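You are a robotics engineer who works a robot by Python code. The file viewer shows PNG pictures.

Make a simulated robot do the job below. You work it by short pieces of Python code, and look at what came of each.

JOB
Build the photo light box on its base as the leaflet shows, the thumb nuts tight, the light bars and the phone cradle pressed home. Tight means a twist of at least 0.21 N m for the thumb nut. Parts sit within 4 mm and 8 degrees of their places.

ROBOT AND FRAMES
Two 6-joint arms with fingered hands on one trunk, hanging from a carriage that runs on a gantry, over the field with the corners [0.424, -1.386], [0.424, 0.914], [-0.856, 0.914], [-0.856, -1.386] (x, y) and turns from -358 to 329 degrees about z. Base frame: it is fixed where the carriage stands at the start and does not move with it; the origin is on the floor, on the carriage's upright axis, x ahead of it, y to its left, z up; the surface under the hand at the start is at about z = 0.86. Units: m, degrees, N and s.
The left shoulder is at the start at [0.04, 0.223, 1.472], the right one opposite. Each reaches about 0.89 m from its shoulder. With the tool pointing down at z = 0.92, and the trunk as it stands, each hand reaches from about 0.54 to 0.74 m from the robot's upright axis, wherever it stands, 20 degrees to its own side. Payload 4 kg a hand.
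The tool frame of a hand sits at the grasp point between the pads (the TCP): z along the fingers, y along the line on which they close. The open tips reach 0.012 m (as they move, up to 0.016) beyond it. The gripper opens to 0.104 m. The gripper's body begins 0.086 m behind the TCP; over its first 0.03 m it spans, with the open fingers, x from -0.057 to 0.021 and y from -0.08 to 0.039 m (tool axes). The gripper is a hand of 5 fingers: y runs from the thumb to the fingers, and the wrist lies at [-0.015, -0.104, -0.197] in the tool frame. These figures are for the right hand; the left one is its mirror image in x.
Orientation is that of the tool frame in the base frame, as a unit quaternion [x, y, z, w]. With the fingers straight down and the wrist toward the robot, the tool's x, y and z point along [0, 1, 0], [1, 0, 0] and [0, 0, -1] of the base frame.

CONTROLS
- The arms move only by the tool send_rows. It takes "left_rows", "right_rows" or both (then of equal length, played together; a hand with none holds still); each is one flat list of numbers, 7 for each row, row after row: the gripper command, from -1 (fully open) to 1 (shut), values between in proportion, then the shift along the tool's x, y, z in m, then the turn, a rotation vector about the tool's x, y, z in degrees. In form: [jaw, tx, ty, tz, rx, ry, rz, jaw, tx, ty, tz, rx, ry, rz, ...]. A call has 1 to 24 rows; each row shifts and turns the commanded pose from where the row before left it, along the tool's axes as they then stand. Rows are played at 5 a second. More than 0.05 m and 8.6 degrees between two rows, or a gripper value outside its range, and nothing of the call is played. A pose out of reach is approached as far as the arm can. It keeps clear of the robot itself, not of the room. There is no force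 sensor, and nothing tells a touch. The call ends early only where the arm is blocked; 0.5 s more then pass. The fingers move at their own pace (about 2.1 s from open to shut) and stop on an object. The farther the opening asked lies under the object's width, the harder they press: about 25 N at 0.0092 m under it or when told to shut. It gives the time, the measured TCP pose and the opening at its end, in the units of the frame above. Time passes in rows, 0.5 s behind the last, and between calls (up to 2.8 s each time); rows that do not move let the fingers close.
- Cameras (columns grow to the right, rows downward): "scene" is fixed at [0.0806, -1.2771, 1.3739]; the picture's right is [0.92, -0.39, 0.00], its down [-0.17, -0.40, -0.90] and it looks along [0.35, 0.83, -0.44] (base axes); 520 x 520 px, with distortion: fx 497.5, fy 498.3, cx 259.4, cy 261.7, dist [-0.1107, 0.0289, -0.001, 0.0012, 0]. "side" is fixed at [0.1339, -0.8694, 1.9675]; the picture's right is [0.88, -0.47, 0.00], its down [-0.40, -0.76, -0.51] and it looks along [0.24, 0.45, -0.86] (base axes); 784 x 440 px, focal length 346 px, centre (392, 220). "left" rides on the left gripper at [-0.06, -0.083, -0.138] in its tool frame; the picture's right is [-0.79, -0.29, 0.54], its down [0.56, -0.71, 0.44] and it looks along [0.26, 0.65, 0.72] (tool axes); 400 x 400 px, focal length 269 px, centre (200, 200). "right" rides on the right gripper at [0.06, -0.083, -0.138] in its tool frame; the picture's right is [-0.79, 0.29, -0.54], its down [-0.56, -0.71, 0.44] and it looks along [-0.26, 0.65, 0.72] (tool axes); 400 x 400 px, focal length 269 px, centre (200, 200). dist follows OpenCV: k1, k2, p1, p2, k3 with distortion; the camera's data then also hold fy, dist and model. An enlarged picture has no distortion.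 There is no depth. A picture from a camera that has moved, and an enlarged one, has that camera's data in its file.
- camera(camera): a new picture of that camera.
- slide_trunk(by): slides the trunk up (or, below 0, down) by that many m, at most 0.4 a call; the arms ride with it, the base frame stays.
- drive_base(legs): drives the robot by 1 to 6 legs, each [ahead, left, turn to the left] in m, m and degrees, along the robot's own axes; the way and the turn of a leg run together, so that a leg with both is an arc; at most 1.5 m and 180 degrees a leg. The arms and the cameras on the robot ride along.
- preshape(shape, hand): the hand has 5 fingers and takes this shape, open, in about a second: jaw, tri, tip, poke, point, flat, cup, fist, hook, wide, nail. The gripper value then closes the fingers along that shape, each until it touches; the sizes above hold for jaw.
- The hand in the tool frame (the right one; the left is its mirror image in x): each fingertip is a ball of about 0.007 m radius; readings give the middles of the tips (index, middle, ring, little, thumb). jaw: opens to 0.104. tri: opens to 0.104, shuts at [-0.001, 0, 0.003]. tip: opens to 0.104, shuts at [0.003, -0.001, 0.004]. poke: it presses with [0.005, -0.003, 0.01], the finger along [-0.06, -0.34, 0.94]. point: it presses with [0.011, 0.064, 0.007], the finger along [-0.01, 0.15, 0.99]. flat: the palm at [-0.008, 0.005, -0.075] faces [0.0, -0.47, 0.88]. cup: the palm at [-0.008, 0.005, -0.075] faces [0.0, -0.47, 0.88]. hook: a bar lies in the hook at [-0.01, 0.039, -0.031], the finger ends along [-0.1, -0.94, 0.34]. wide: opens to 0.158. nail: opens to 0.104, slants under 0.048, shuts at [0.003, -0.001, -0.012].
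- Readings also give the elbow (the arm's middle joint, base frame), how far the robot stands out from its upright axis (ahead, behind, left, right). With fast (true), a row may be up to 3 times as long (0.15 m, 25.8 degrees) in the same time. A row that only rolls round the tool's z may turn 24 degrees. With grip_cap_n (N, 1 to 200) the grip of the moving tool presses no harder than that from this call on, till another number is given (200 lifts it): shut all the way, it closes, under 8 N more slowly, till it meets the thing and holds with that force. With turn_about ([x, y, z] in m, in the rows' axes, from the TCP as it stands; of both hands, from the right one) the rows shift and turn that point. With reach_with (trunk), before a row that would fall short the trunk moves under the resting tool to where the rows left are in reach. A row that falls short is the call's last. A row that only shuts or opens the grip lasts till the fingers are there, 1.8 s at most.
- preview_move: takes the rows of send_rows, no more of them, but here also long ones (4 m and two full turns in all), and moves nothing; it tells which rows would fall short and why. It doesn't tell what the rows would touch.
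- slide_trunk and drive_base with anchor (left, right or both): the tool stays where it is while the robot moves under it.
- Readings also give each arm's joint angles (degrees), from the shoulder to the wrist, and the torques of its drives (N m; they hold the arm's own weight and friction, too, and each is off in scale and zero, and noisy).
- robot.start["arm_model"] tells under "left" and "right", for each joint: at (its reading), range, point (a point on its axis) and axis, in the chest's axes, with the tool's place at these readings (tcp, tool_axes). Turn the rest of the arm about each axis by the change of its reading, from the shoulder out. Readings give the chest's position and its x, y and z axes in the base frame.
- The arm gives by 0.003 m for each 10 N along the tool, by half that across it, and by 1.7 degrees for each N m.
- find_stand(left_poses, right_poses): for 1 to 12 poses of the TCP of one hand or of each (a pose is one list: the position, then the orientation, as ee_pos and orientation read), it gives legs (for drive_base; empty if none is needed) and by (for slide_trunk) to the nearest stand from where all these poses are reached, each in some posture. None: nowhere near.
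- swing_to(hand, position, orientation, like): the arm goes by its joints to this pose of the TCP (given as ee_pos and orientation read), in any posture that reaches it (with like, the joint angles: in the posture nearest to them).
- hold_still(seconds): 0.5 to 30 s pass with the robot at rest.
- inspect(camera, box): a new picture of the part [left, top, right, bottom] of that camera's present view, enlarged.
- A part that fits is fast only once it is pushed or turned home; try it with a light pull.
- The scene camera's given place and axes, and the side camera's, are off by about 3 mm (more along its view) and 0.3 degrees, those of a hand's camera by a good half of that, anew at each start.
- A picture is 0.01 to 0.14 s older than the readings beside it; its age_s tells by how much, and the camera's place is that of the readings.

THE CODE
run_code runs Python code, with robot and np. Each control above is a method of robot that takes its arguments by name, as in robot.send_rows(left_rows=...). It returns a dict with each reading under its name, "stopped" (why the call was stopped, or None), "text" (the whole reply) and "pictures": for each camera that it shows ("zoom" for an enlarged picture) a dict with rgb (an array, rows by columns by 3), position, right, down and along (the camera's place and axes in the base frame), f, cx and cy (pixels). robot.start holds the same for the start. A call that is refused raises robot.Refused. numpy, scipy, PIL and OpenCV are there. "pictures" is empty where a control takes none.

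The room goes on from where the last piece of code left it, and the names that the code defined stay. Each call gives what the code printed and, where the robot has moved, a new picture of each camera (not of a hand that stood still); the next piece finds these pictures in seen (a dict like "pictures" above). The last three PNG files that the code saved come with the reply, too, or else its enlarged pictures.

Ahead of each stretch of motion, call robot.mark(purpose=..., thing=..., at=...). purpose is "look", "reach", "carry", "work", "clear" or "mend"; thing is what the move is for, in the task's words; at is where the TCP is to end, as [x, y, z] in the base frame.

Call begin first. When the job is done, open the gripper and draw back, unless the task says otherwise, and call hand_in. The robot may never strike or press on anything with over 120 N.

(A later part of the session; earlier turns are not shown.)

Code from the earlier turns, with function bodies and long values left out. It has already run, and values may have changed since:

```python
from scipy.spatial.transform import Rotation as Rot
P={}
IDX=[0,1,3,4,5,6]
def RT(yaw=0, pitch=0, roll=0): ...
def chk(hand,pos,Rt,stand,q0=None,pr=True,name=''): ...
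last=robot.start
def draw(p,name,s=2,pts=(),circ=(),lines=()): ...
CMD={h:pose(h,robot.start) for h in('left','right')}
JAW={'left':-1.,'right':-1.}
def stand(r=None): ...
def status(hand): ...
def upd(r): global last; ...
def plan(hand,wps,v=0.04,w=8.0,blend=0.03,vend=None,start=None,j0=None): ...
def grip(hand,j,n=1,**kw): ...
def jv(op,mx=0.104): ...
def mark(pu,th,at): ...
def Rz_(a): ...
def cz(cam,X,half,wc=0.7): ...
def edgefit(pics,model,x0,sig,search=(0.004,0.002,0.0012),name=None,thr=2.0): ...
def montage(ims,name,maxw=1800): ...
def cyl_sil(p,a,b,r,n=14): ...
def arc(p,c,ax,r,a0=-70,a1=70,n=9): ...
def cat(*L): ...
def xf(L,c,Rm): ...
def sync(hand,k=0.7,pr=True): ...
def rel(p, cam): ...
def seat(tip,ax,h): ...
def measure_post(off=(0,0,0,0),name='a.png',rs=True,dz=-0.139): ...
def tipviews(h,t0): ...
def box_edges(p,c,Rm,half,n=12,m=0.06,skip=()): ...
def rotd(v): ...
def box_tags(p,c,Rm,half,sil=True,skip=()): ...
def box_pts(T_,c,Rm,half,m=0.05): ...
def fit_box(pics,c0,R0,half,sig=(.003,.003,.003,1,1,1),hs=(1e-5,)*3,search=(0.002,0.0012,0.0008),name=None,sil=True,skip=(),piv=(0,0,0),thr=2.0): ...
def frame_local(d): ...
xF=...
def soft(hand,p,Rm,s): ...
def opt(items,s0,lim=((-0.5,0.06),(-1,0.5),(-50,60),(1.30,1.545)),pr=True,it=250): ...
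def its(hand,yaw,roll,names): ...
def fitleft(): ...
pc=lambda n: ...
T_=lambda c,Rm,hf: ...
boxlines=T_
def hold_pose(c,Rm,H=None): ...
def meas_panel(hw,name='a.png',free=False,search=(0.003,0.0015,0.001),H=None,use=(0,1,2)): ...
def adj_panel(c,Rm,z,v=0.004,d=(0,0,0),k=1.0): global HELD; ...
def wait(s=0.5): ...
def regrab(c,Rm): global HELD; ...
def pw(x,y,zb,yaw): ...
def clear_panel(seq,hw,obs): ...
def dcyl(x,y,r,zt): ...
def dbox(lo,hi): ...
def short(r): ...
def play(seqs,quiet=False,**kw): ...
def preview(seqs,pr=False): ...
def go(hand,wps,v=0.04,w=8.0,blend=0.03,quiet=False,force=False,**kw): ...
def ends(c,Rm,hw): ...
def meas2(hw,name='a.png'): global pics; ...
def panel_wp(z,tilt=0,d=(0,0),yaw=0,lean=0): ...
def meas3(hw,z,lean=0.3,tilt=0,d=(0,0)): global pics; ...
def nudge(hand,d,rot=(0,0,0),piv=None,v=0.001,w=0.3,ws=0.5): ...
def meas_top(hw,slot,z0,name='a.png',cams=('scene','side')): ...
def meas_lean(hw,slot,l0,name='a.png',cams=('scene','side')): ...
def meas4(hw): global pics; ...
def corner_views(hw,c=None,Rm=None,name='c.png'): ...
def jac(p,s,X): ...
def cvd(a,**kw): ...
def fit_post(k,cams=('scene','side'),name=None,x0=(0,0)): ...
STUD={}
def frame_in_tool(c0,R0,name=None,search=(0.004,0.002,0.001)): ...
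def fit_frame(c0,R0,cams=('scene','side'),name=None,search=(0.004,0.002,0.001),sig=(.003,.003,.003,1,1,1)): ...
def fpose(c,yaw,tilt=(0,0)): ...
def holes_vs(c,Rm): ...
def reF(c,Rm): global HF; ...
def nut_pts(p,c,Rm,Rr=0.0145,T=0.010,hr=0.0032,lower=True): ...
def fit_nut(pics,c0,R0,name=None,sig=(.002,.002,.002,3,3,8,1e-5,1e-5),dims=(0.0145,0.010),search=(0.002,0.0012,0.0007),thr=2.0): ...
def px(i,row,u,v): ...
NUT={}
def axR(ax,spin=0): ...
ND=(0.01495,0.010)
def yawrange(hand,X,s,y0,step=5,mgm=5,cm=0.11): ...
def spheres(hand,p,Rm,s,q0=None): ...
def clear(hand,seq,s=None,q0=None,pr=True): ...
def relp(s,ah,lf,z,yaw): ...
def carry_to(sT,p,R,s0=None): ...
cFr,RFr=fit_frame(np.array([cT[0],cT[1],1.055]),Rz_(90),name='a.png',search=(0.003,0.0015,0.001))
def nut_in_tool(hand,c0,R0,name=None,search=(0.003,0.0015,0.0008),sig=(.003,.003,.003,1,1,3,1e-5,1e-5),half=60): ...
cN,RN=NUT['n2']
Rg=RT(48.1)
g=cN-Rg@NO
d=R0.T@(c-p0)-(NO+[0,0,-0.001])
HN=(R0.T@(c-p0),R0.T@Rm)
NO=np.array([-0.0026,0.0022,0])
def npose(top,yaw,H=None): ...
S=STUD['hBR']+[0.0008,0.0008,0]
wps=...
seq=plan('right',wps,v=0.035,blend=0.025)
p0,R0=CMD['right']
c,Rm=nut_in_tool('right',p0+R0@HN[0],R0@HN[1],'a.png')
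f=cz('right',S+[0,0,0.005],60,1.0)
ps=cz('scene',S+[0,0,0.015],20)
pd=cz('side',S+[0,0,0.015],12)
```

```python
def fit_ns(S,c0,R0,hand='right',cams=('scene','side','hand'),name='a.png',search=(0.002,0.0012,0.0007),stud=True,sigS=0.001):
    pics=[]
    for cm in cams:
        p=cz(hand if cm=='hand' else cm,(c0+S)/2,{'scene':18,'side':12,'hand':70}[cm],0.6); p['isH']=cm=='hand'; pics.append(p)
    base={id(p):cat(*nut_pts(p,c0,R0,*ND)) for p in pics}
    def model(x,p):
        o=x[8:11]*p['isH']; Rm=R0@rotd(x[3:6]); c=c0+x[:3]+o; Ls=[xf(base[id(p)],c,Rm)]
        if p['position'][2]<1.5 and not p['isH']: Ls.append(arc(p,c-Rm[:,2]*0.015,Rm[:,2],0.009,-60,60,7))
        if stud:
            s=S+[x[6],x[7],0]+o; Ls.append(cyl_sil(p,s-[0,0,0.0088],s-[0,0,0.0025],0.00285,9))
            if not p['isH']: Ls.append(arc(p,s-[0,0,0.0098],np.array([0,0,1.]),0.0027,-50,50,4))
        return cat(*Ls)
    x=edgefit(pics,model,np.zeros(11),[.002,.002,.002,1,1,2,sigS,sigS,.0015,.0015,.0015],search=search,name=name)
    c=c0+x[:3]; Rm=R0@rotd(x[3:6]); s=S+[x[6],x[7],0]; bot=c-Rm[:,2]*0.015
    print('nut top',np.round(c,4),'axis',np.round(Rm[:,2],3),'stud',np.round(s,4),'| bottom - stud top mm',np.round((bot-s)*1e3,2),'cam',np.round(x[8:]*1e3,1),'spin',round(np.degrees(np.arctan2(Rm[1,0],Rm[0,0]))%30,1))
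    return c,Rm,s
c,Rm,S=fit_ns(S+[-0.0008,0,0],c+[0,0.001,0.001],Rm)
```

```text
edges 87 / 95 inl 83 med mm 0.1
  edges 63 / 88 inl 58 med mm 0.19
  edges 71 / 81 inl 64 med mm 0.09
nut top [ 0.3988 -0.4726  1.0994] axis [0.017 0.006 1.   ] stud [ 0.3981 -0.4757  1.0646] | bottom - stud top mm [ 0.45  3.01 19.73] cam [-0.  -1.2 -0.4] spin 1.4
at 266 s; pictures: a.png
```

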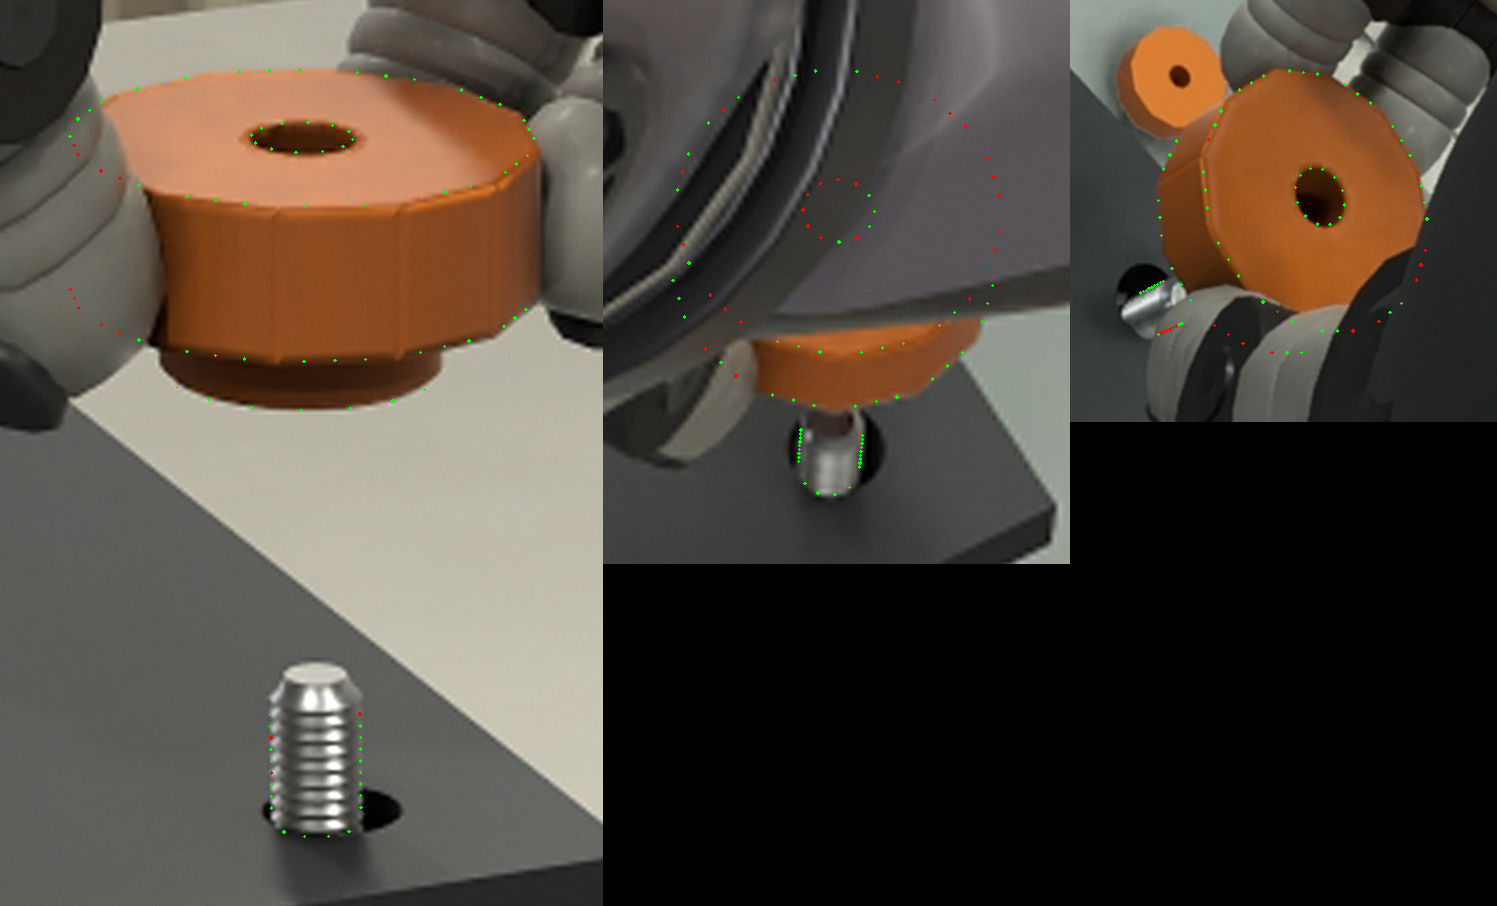

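```python
def move_nut(c,Rm,S,h,v=0.004,level=True):
    p0,R0=CMD['right']; bot=c-Rm[:,2]*0.015; ax=Rm[:,2]; D=Rot.from_rotvec(np.cross(ax,[0,0,1.])*(1 if level else 0)).as_matrix()
    tgt=S+[0,0,h]; p1=tgt+D@(p0-bot); go('right',[(p1,D@R0)],v=v,w=1,quiet=True)
    return tgt+D@(c-bot),D@Rm
c,Rm=move_nut(c,Rm,S,0.0025); wait(0.5)
c,Rm,S2=fit_ns(S,c,Rm,sigS=0.0002)
```

```text
edges 86 / 95 inl 85 med mm 0.1
  edges 45 / 88 inl 39 med mm 0.21
  edges 69 / 81 inl 64 med mm 0.08
nut top [ 0.3977 -0.477   1.0827] axis [-0.004  0.005  1.   ] stud [ 0.398  -0.4756  1.0646] | bottom - stud top mm [-0.3  -1.47  3.04] cam [ 0.  -0.8 -0. ] spin 1.8
at 268 s; pictures: scene, right, side, a.png
```

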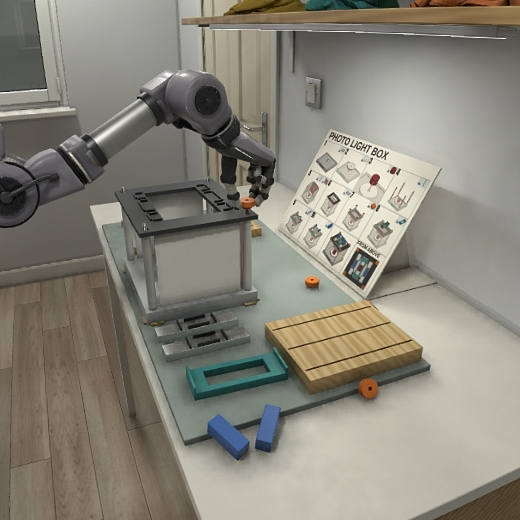

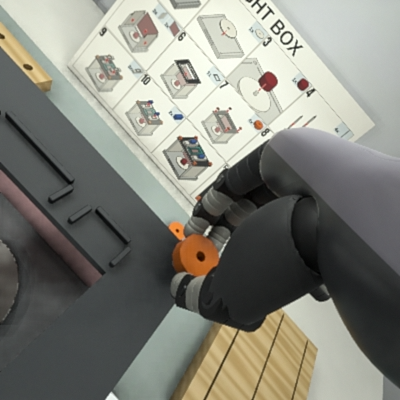

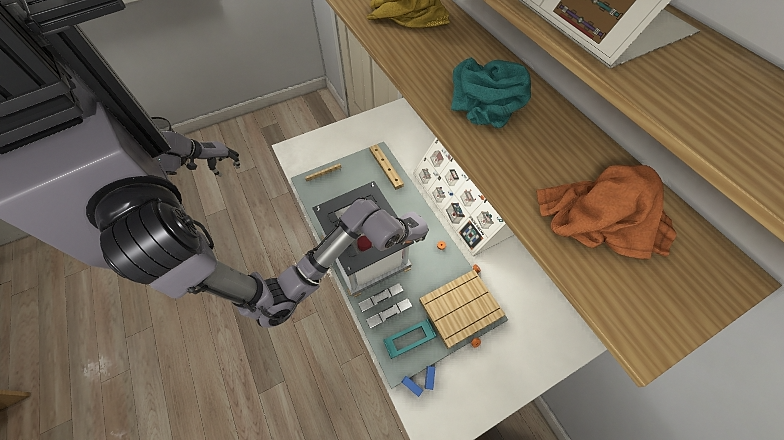

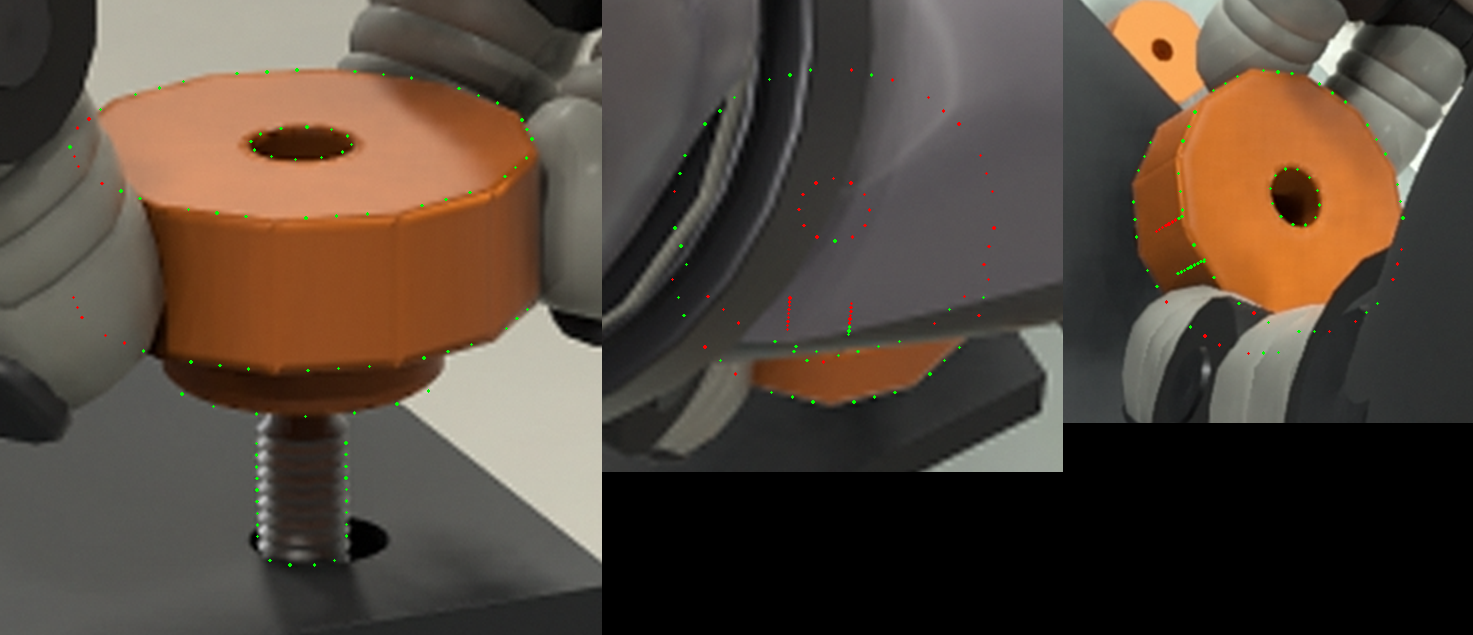

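```python
cFr,RFr=fit_frame(cFr,RFr,search=(0.002,0.001)); holes_vs(cFr,RFr)
def nut_by_frame(hand,c,Rm,S,name='a.png'):
    f=cz(hand,CMD[hand][0],200,0.6); L=xf(frame_local(xF[6:]),cFr,RFr); fr=(L[0]-f['position'])@f['along']>0.05; L=(L[0][fr],L[1][fr])
    x=edgefit([f],lambda x,p:(L[0]+x,L[1]),np.zeros(3),[.002]*3,search=(0.003,0.0015,0.0008),name=name); print('frame shift',np.round(x*1e3,2))
    f2=cz(hand,c,60,0.6)
    for k in('right','down','along'): f2[k]=f[k]
    f2['position']=f['position']-x
    c2,R2=fit_nut([f2],c,Rm,sig=(.002,.002,.002,.5,.5,2,1e-5,1e-5),dims=ND); print('bottom - stud top mm',np.round((c2-R2[:,2]*0.015-S)*1e3,2),'view dir',np.round((c2-f2['position'])/np.linalg.norm(c2-f2['position']),2)); return c2,R2
c2,R2=nut_by_frame('right',c,Rm,S)
```

```text
edges 175 / 176 inl 159 med mm 0.06
  edges 150 / 176 inl 120 med mm 0.11
hFL [ -1.5  -0.6 -18.2]  hBL [ -1.9   2.3 -18.1]  hFR [  1.8  -1.  -17.8]  hBR [  1.5   1.8 -17.7]  rot [-0.01 -0.02  0.89]
  edges 49 / 141 inl 44 med mm 0.08
frame shift [-0.08 -1.1  -0.24]
  edges 55 / 63 inl 51 med mm 0.06
nut top [ 0.398  -0.4767  1.0826] axis [-0.004  0.009  1.   ] spin 1.7 dims [14.95 10.  ]
bottom - stud top mm [ 0.01 -1.09  2.99] view dir [ 0.59 -0.2  -0.78]
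at 268 s; pictures: a.png
```

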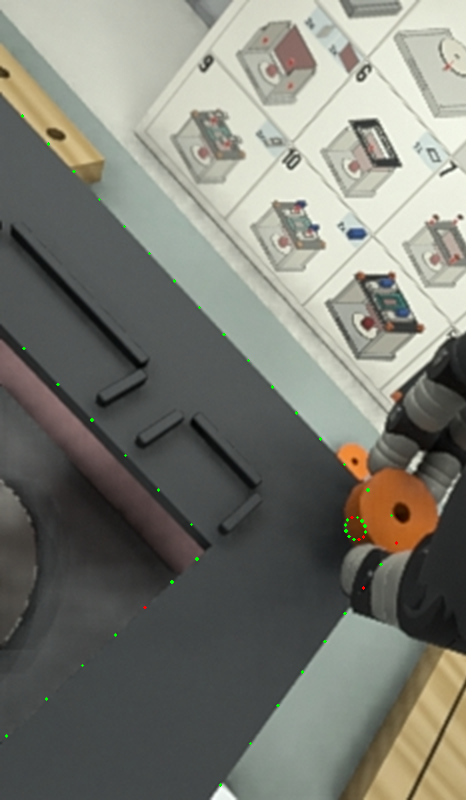

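```python
tq0=np.array(last['right_joint torques']); p0,R0=CMD['right']; d=np.array([0.0001,0.0011,0])
go('right',[(p0+d+[0,0,-0.0015],R0),(p0+d+[0,0,-0.0065],R0)],v=0.0015,blend=0.0005,quiet=True); status('right'); print(np.array(last['right_joint torques'])-tq0)
c,Rm,S2=fit_ns(S,c+d+[0,0,-0.005],Rm,sigS=0.0003,search=(0.003,0.0015,0.0008),cams=('scene','hand'))
```

```text
right pos [ 0.3953 -0.4746  1.0744] err mm [0.3 0.8 1.8] rot err [-0.11  0.09 -0.18] open 0.0244 | stop None t 269.2
  q [6.5, 6.3, 0.0, 110.3, 11.1, -79.0, -6.0] tq [10.69, 2.27, 0.19, 7.51, -0.68, 0.81, 0.0] chest [-0.1485, -0.2719, 1.4976]
[-0.8  -0.59  0.02 -0.23  0.02  0.1  -0.01]
  edges 84 / 95 inl 73 med mm 0.1
  edges 64 / 81 inl 59 med mm 0.07
nut top [ 0.3972 -0.4781  1.0766] axis [-0.004 -0.003  1.   ] stud [ 0.3981 -0.4756  1.0646] | bottom - stud top mm [-0.85 -2.49 -3.04] cam [ 0.   1.  -0.3] spin 2.4
at 269 s; pictures: scene, right, side, a.png
```

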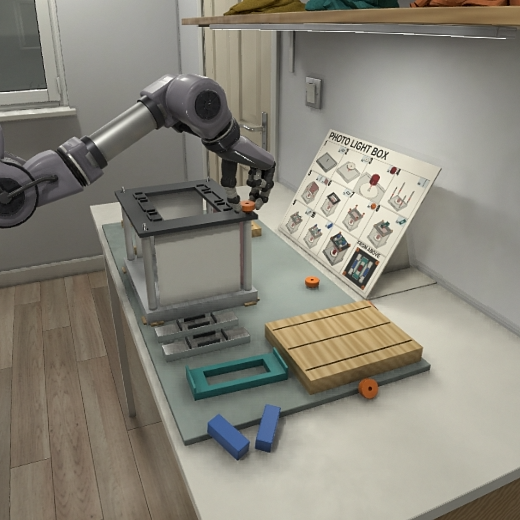

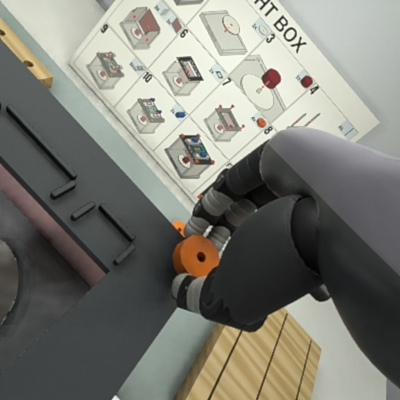

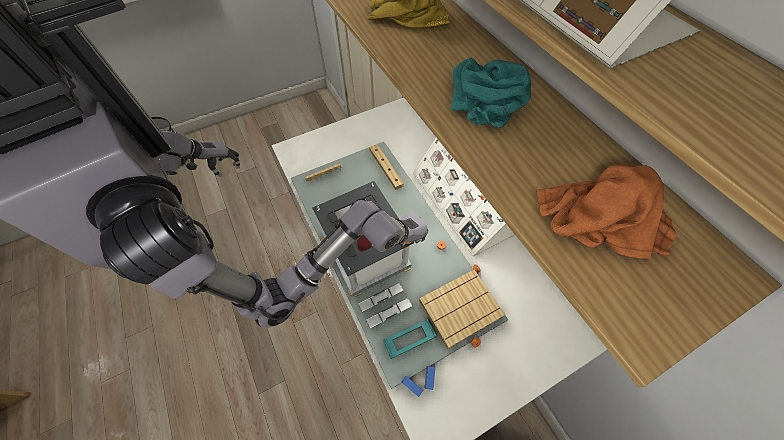

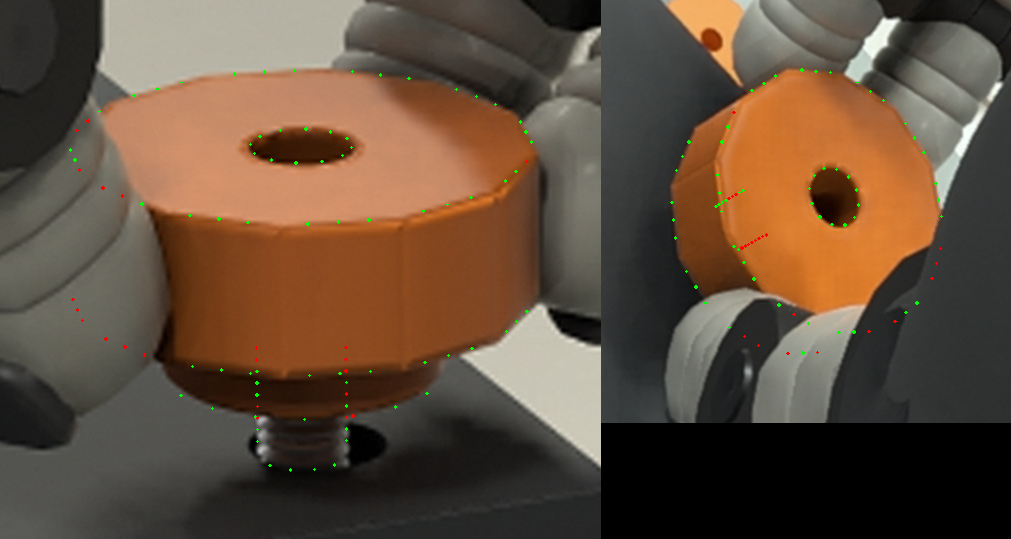

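```python
def nut_h(S,z0,sp0,name='a.png',cams=('scene',),sp_search=False,free=0.0006):
    c0=np.array([S[0],S[1],z0]); pics=[cz(cm,c0-[0,0,0.008],{'scene':14,'side':10}[cm]) for cm in cams]
    v=c0-pics[0]['position']; v[2]=0; v/=np.linalg.norm(v); u=np.cross([0,0,1.],v); best=None
    for sp in ([sp0,sp0+10,sp0+20] if sp_search else [sp0]):
        R0=Rz_(sp); base={id(p):cat(*nut_pts(p,c0,R0,*ND)) for p in pics}
        model=lambda x,p:xf(base[id(p)],c0+u*x[0]+[0,0,x[1]],rotd(v*x[3]+u*x[4])@R0@Rz_(x[2]))
        import io,contextlib
        with contextlib.redirect_stdout(io.StringIO()) as o: x=edgefit(pics,model,np.zeros(5),[free,.003,8,.7,.7],search=(0.002,0.001,0.0006),name=name)
        w=o.getvalue().split(); sc=int(w[5])-float(w[8])*30
        if best is None or sc>best[0]: best=(sc,x,sp,o.getvalue().strip())
    sc,x,sp,o=best; z=z0+x[1]
    print(o,'| top z',round(z,4),'gap mm',round((z-0.015-1.055)*1e3,2),'spin',round((sp+x[2])%30,1),'side',round(x[0]*1e3,2),'tilt',np.round(x[3:],1)); return z,(sp+x[2])%30
z,sp=nut_h(S,1.0757,2.4)
tq0=np.array(last['right_joint torques'])
nudge('right',[0,0,-0.0022],ws=0); status('right'); print(np.array(last['right_joint torques'])-tq0)
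z,sp=nut_h(S,z-0.001,sp)
```

```text
edges 56 / 66 inl 55 med mm 0.06 | top z 1.0758 gap mm 5.78 spin 1.9 side -0.06 tilt [-0.1 -0.3]
right pos [ 0.3954 -0.4743  1.0712] err mm [0.4 1.1 0.8] rot err [-0.11  0.09 -0.18] open 0.0236 | stop None t 270.1
  q [6.4, 6.3, 0.0, 110.1, 11.1, -78.7, -6.1] tq [10.95, 2.18, 0.15, 7.76, -0.77, 0.89, -0.02] chest [-0.1485, -0.2718, 1.4976]
[ 0.26 -0.09 -0.04  0.25 -0.09  0.08 -0.02]
edges 58 / 66 inl 54 med mm 0.06 | top z 1.0737 gap mm 3.73 spin 1.8 side 0.22 tilt [-0.4  0.1]
at 270 s; pictures: scene, side, a.png
```

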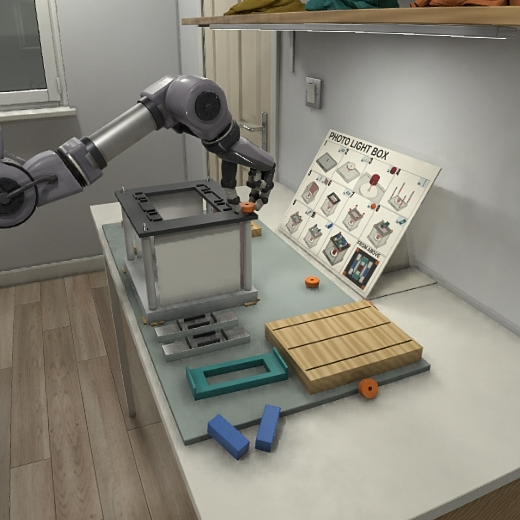

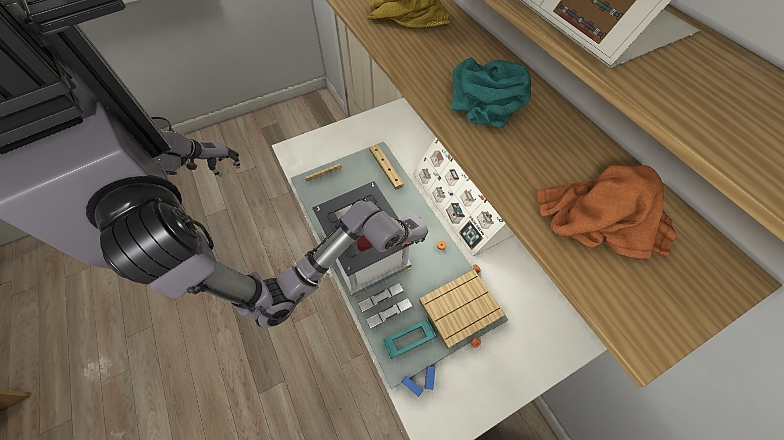

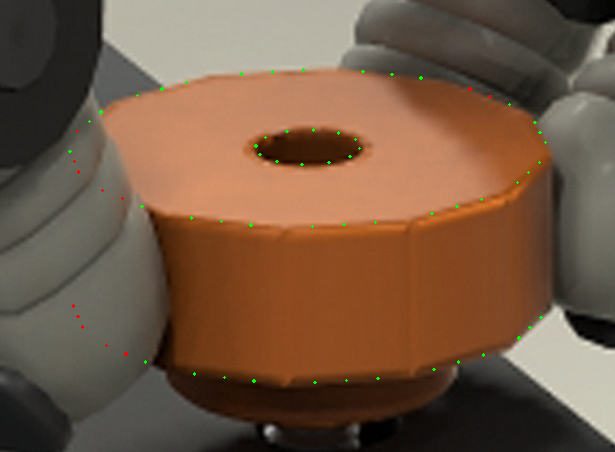

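```python
tq0=np.array(last['right_joint torques'])
nudge('right',[0,0,-0.0025],ws=0); status('right'); print(np.array(last['right_joint torques'])-tq0)
z,sp=nut_h(S,z-0.001,sp)
```

```text
right pos [ 0.3955 -0.4748  1.0711] err mm [0.5 0.6 3.2] rot err [ 0.01 -0.14 -0.18] open 0.0232 | stop None t 271.2
  q [6.3, 6.2, 0.0, 109.9, 11.0, -78.4, -6.2] tq [8.94, 2.17, 0.3, 6.33, -0.51, 0.36, -0.01] chest [-0.1484, -0.2719, 1.4976]
[-2.01 -0.01  0.15 -1.43  0.26 -0.53  0.01]
edges 59 / 66 inl 58 med mm 0.07 | top z 1.0739 gap mm 3.88 spin 1.3 side -0.08 tilt [-0.1  0.3]
at 271 s; pictures: scene, side, a.png
```

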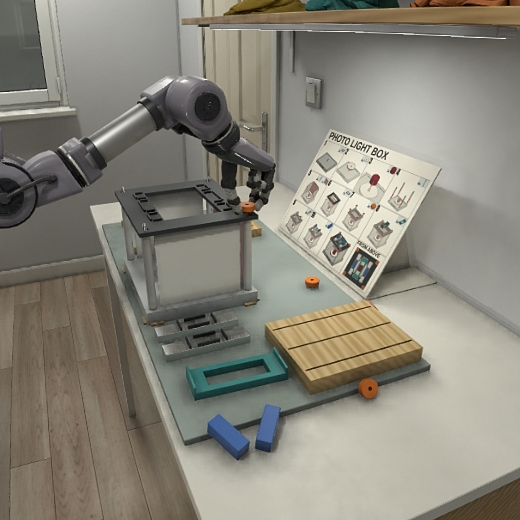

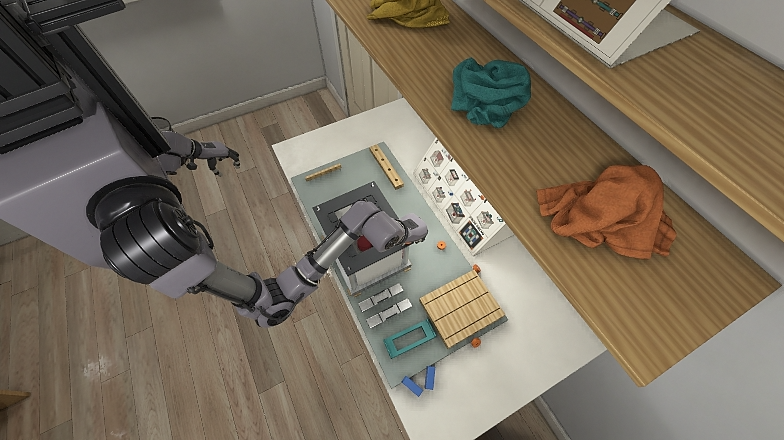

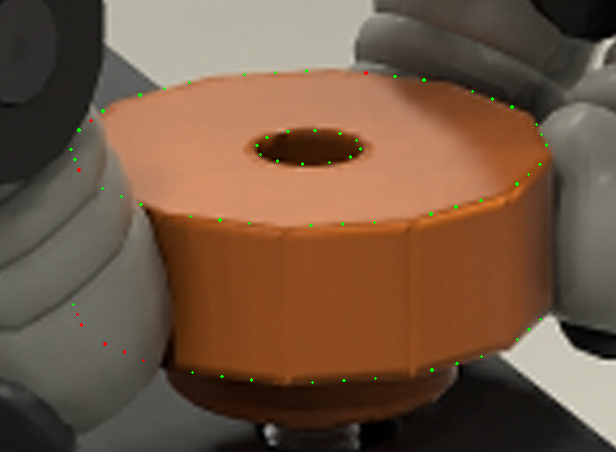

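```python
NO=np.array([-0.0023,0.0019,0])
def arcseq(p0,R0,ang,step,j,dz=0,no=None,ease=True):
    no=NO if no is None else no; pv=p0+R0@no; n=int(np.ceil(abs(ang)/step))+(1 if ease else 0); w=np.ones(n)
    if ease and n>2: w[0]=w[-1]=.5
    t=np.cumsum(w)/w.sum(); jj=j if np.ndim(j) else [j]*n
    return [(pv+Rz_(ang*u)@(p0-pv)+[0,0,dz*u],Rz_(ang*u)@R0,jj[i]) for i,u in enumerate(t)]
p0,R0=CMD['right']; mark('work','thumb nut',p0)
seq=arcseq(p0,R0,-90,8.3,JAW['right'],dz=0.0003); clear('right',seq,q0=np.array(last['right_joint angles'])); r=preview({'right':seq},True)
assert r['text'].startswith('every')
play({'right':seq}); print(last['right_fingertips'])
z,sp=nut_h(S,z-0.0004,sp,sp_search=True)
cFr2,RFr2=fit_frame(cFr,RFr,search=(0.003,0.0015,0.001)); holes_vs(cFr2,RFr2)
```

```text
clear {'box': (16, 'kn')} mg 10 cond 0.39 e 0.0 q [ 19 -13  83 -50 -95  77]
right hand would fall short: row 8, 9, 10, 11, 12 (row 8: the arm would meet the robot's body; short by 0.0 m and 4.0 degrees; another posture of the arm reaches the last pose; with reach_with the robot looks for a place from which the rows are in reach)
right fingertips at the last pose, as now bent (base frame): [[0.411, -0.489, 1.066], [0.395, -0.495, 1.067], [0.371, -0.477, 1.134], [0.355, -0.48, 1.139], [0.393, -0.457, 1.066]]
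Traceback (most recent call last):
  File "code170", line 9, in <module>
    assert r['text'].startswith('every')
           ~~~~~~~~~~~~~~~~~~~~^^^^^^^^^
AssertionError
at 271 s; pictures: scene, side
```

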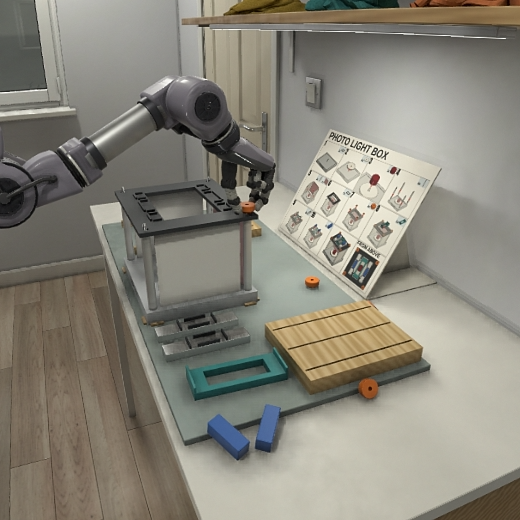

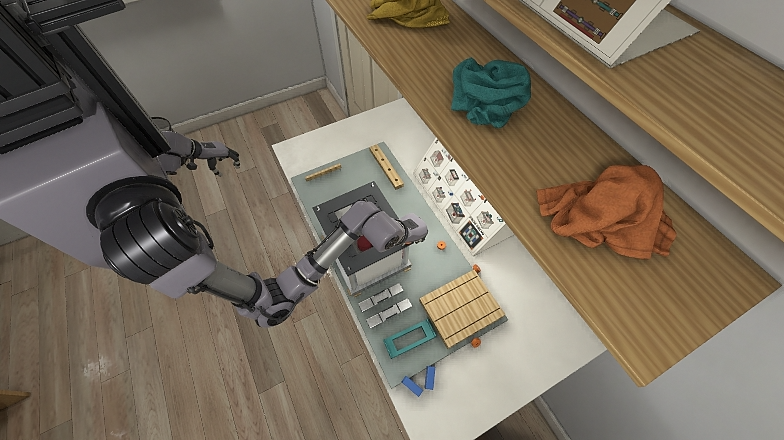

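```python
q=np.array(last['right_joint angles'])
for p_,R,j in seq: q,e,mg=chk('right',p_,R,stand(),q,pr=False); print(np.round(q[IDX]).astype(int).tolist(),end=' ')
seq=arcseq(p0,R0,-54,8.3,JAW['right'],dz=0.0005); r=preview({'right':seq})
assert r['text'].startswith('every')
play({'right':seq}); print(last['right_fingertips'])
z,sp=nut_h(S,z-0.0003,sp-54+60,sp_search=True)
cFr2,RFr2=fit_frame(cFr,RFr,search=(0.003,0.0015,0.001)); holes_vs(cFr2,RFr2)
```

```text
[6, 5, 110, 7, -78, -3] [6, 1, 109, -1, -77, 3] [6, -2, 108, -9, -77, 10] [7, -5, 106, -16, -76, 17] [8, -7, 104, -23, -77, 25] [9, -9, 101, -30, -78, 32] [10, -11, 99, -36, -79, 41] [11, -12, 95, -41, -82, 49] [13, -13, 92, -45, -85, 57] [15, -13, 89, -48, -89, 65] [18, -13, 85, -50, -93, 73] [19, -13, 83, -50, -95, 77] right pos [ 0.3983 -0.4731  1.071 ] err mm [1.  1.  2.6] rot err [-0.18  0.06 -0.  ] open 0.0233 | stop None t 273.2
  q [10.3, -10.9, 0.0, 98.4, -36.7, -80.0, 41.1] tq [11.08, -1.57, 0.2, 6.65, -1.03, 0.28, 0.02] chest [-0.1485, -0.2718, 1.4976]
[[0.0068, 0.0179, 0.0036], [-0.0097, 0.0181, 0.0034], [-0.0269, -0.0048, -0.0649], [-0.0425, -0.0063, -0.07], [0.0001, -0.0181, 0.0023]]
edges 62 / 66 inl 61 med mm 0.05 | top z 1.0736 gap mm 3.63 spin 5.2 side -0.58 tilt [ 0.3 -0.3]
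  edges 174 / 176 inl 154 med mm 0.09
  edges 139 / 176 inl 98 med mm 0.15
hFL [ -1.3  -0.7 -18.2]  hBL [ -1.8   2.2 -18. ]  hFR [  1.9  -1.1 -17.8]  hBR [  1.6   1.7 -17.6]  rot [-0.02 -0.04  0.87]
at 273 s; pictures: scene, right, side, a.png
```

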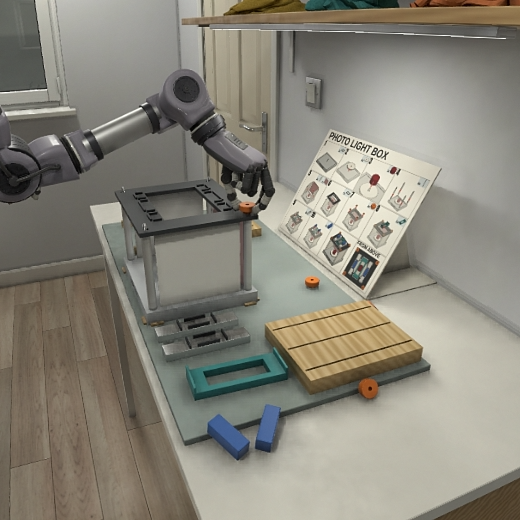

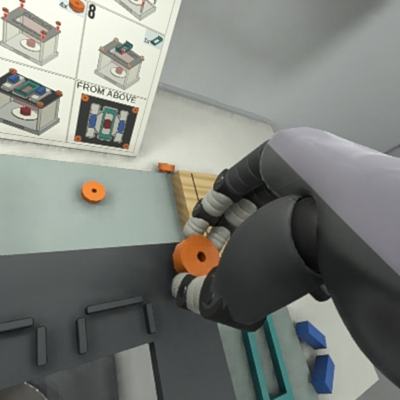

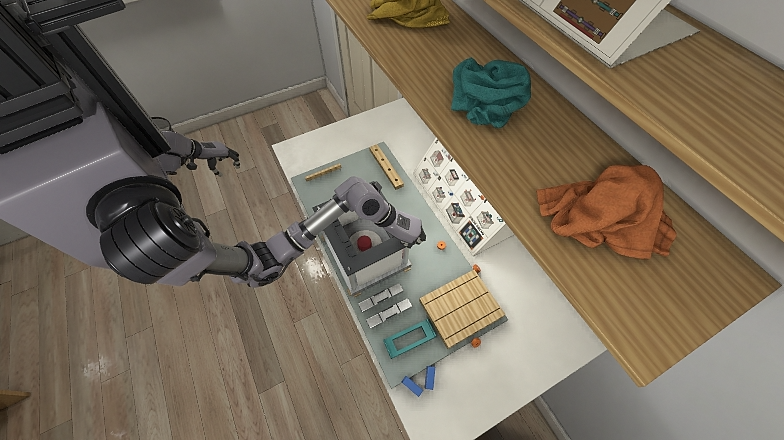

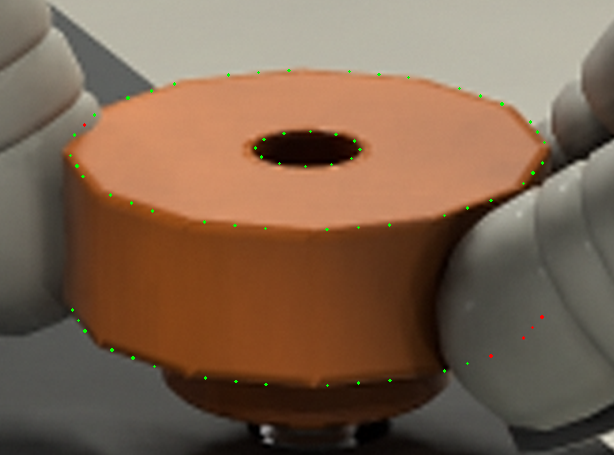

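```python
p0,R0=CMD['right']; PV=p0+R0@NO; print(PV,S)
def spose(yaw,zt): R=RT(yaw); return np.array([PV[0],PV[1],zt])-R@NO,R
def spin_rows(ang,step,j,dz=0.0):
    n=int(np.ceil(abs(ang)/step))+1; w=np.ones(n); w[0]=w[-1]=.5; w/=w.sum()
    return [[j[i] if np.ndim(j) else j,0,0,-dz*u,0,0,-ang*u] for i,u in enumerate(w)]
def run_rows(rows,hand='right',prev=False,**kw):
    flat=[float(v) for r_ in rows for v in r_]; ta=[float(v) for v in NO]
    if prev: return robot.preview_move(**{hand+'_rows':flat},turn_about=ta)['text']
    r=upd(robot.send_rows(**{hand+'_rows':flat},turn_about=ta,**kw)); p,R=CMD[hand]; pv=p+R@NO
    for j,a,b,c_,d,e,f in rows: pv=pv+R@[a,b,c_]; R=R@rotd([d,e,f])
    CMD[hand]=(pv-R@NO,R); JAW[hand]=rows[-1][0]
    if r['stopped'] or short(r): sync(hand,1.0); status(hand); raise RuntimeError('%s %s'%(r['stopped'],short(r)))
    return r
for top in(114,110,105):
    seq=[spose(y,1.0715)+(jv(0.042),) for y in np.linspace(-36,top,20)]; print(top,preview({'right':seq})['text'][:150]); clear('right',seq,q0=np.array(last['right_joint angles']))
```

```text
[ 0.3975 -0.477   1.0684] [ 0.3981 -0.4757  1.0646]
114 every row is in reach
right fingertips at the last pose, as now bent (base frame): [[0.383, -0.466, 1.069], [0.398, -0.459, 1.069], [0.423, -0.473, 1.
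  clear {'box': (18, 'kn'), 'shelf': (35, 'wrist')} mg -2 cond 0.31 e 0.036 q [  31   15   78   53 -117  -92]
110 every row is in reach
right fingertips at the last pose, as now bent (base frame): [[0.383, -0.465, 1.069], [0.399, -0.459, 1.069], [0.423, -0.475, 1.
  clear {'box': (18, 'kn'), 'shelf': (38, 'wrist')} mg 0 cond 0.32 e 0.0 q [  30   16   80   55 -115  -88]
105 every row is in reach
right fingertips at the last pose, as now bent (base frame): [[0.384, -0.464, 1.069], [0.401, -0.46, 1.069], [0.423, -0.477, 1.1
  clear {'box': (18, 'kn'), 'shelf': (43, 'wrist')} mg 3 cond 0.33 e 0.0 q [  28   17   83   56 -112  -83]
at 273 s; pictures: scene, side
```

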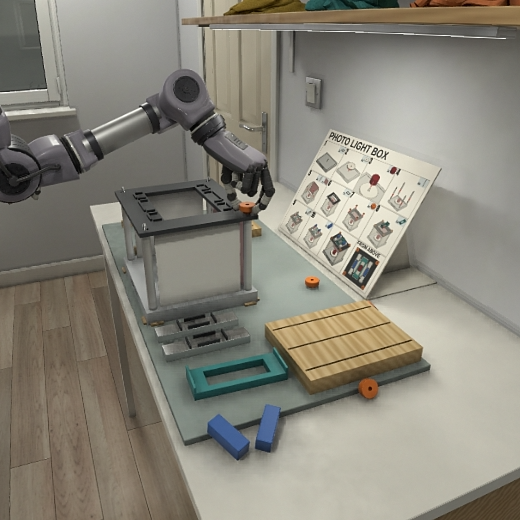

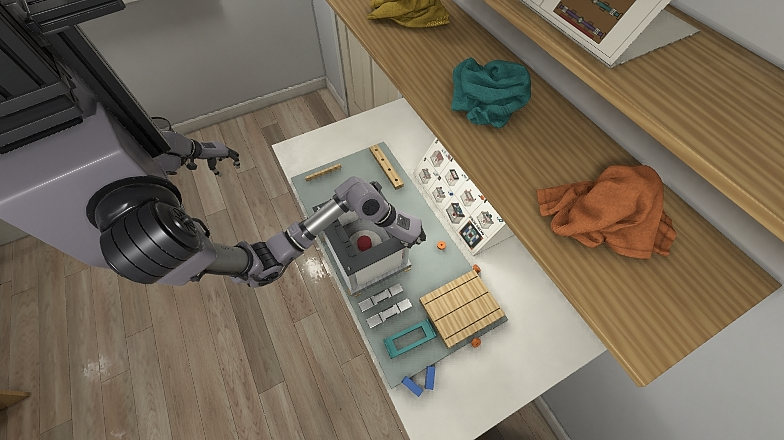

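```python
X=cFr+RFr@[-0.06,0.07,0]; p=cz('side',X,16); ps=cz('scene',X,26)
def wall(x0,x1,y0,y1,h=0.006): return boxlines(cFr+RFr@[(x0+x1)/2,(y0+y1)/2,h/2],RFr,np.array([(x1-x0)/2,(y1-y0)/2,h/2]))
Ls=wall(-0.0825,-0.0795,0.058,0.073)+wall(-0.078,-0.049,0.0755,0.0785)+wall(-0.0485,-0.0455,0.058,0.073)+wall(-0.027,0.027,0.0755,0.0785)+wall(-0.0335,-0.0305,0.058,0.073)
montage([draw(p,None,1.4,lines=Ls),draw(ps,None,1.6,lines=Ls)],'a.png',1950); draw(p,'b.png',2); P['wl']=(p,ps)
```

```text
at 273 s; pictures: a.png, b.png
```

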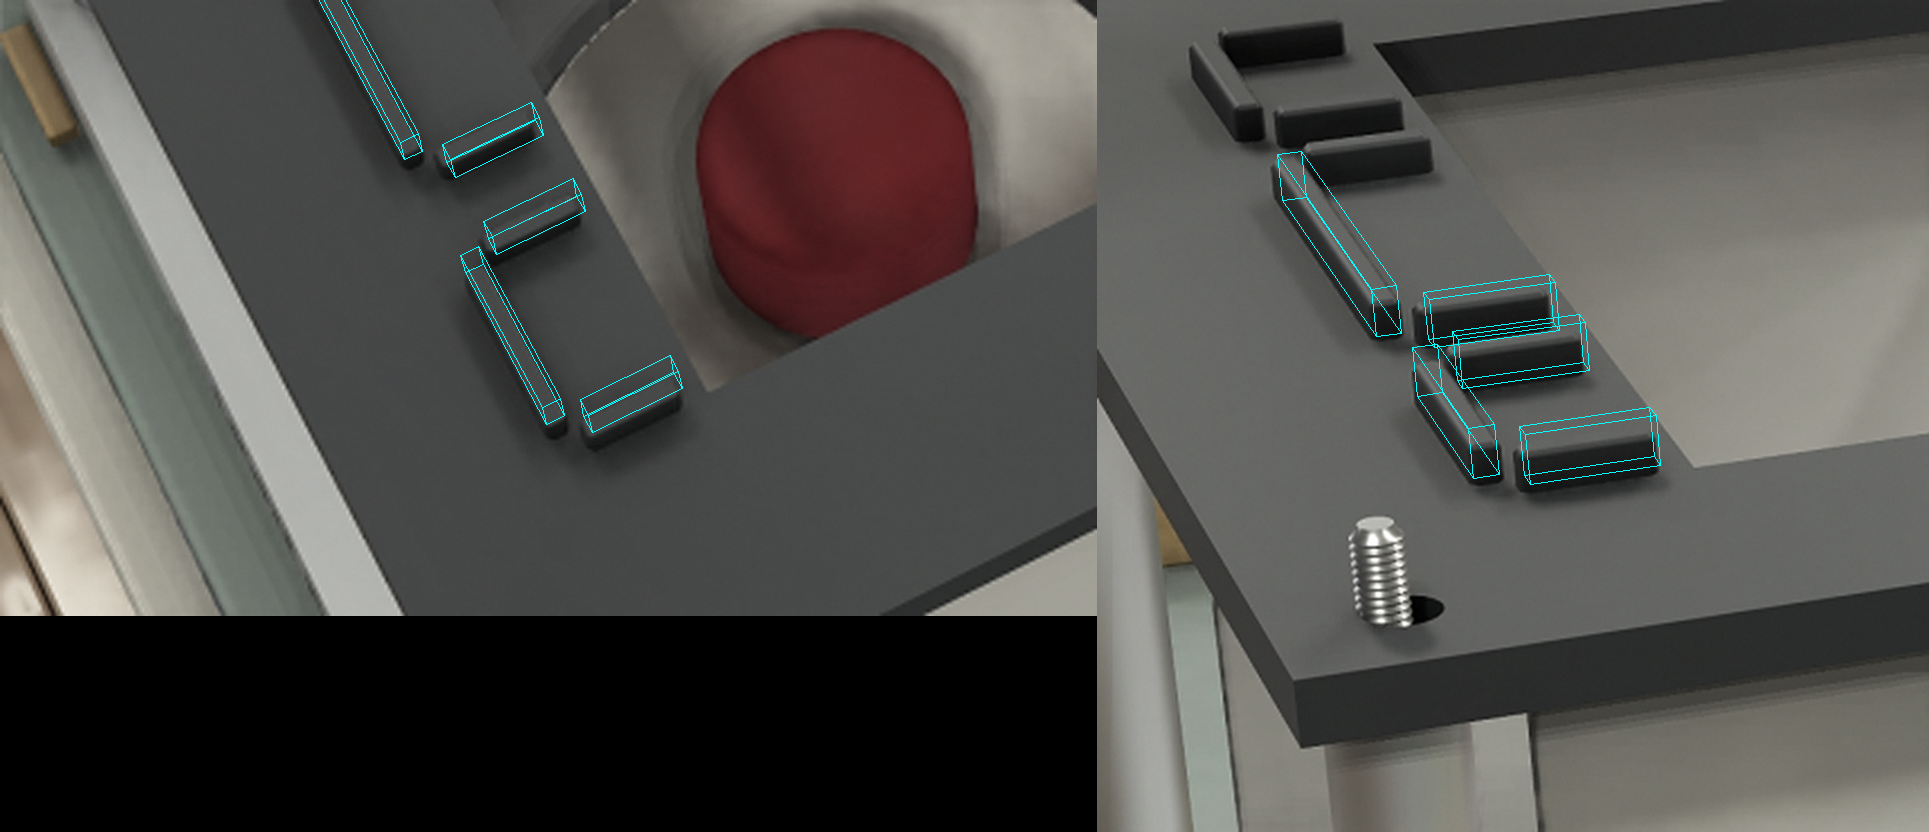

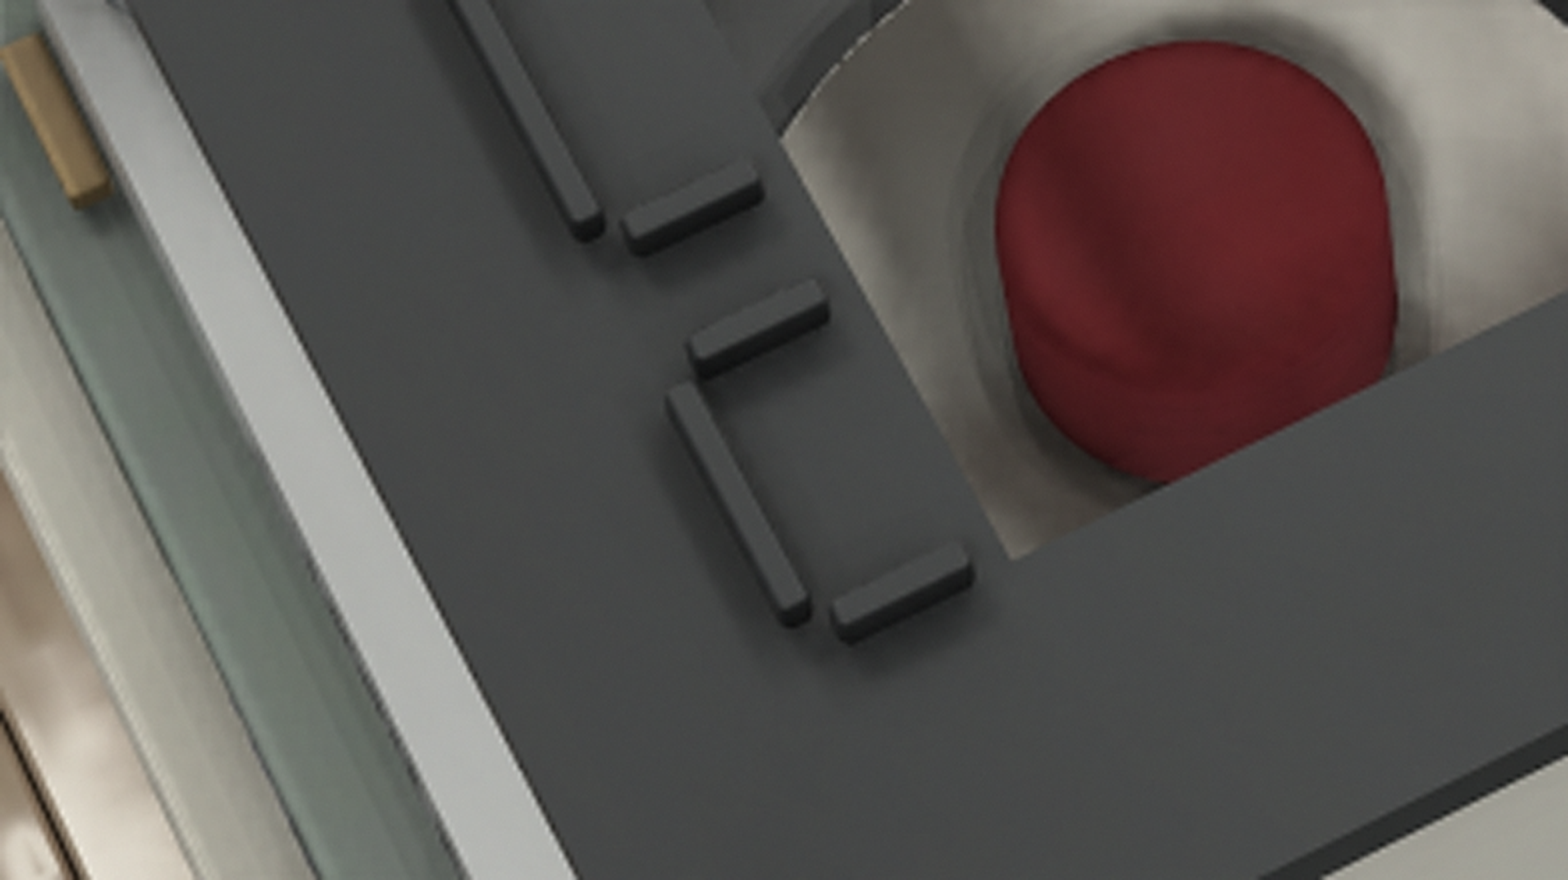

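```python
JO=jv(0.039); JC=jv(0.018)
p0,R0=CMD['right']
play({'right':[(p0+[0,0,0.001],R0,JO),spose(-36,1.0715)+(JO,),spose(-36,1.0715)+(JO,)]},quiet=True); print(last['right_opening'])
rows=spin_rows(141,20,JO); print(run_rows(rows,prev=True)[:60]); run_rows(rows); status('right')
c,Rm=nut_in_tool('right',np.array([S[0],S[1],z]),Rz_(sp),'b.png',sig=(.003,.003,.003,.5,.5,8,1e-5,1e-5))
z,sp=nut_h(S,z,sp,sp_search=True)
```

```text
0.0353
every row is in reach
right fingertips at the last pose, as 
right pos [ 0.396  -0.479   1.0736] err mm [0.2 0.5 2.1] rot err [0.08 0.24 0.17] open 0.0396 | stop None t 276.6
  q [28.4, 16.6, 0.0, 82.7, 55.8, -112.1, -83.4] tq [16.5, 4.48, 0.25, 6.65, -0.01, 0.08, 0.01] chest [-0.1486, -0.2719, 1.4976]
  edges 62 / 66 inl 55 med mm 0.07
nut top [ 0.3981 -0.4767  1.0743] axis [0.01  0.015 1.   ] spin 8.9 dims [14.95 10.  ]
nut top in tool mm [-2.9  2.1 -2.8] axis in tool [-0.014  0.012 -1.   ]
edges 57 / 66 inl 55 med mm 0.07 | top z 1.0738 gap mm 3.79 spin 12.1 side -0.29 tilt [0.2 0.3]
at 277 s; pictures: scene, right, side, b.png, a.png
```

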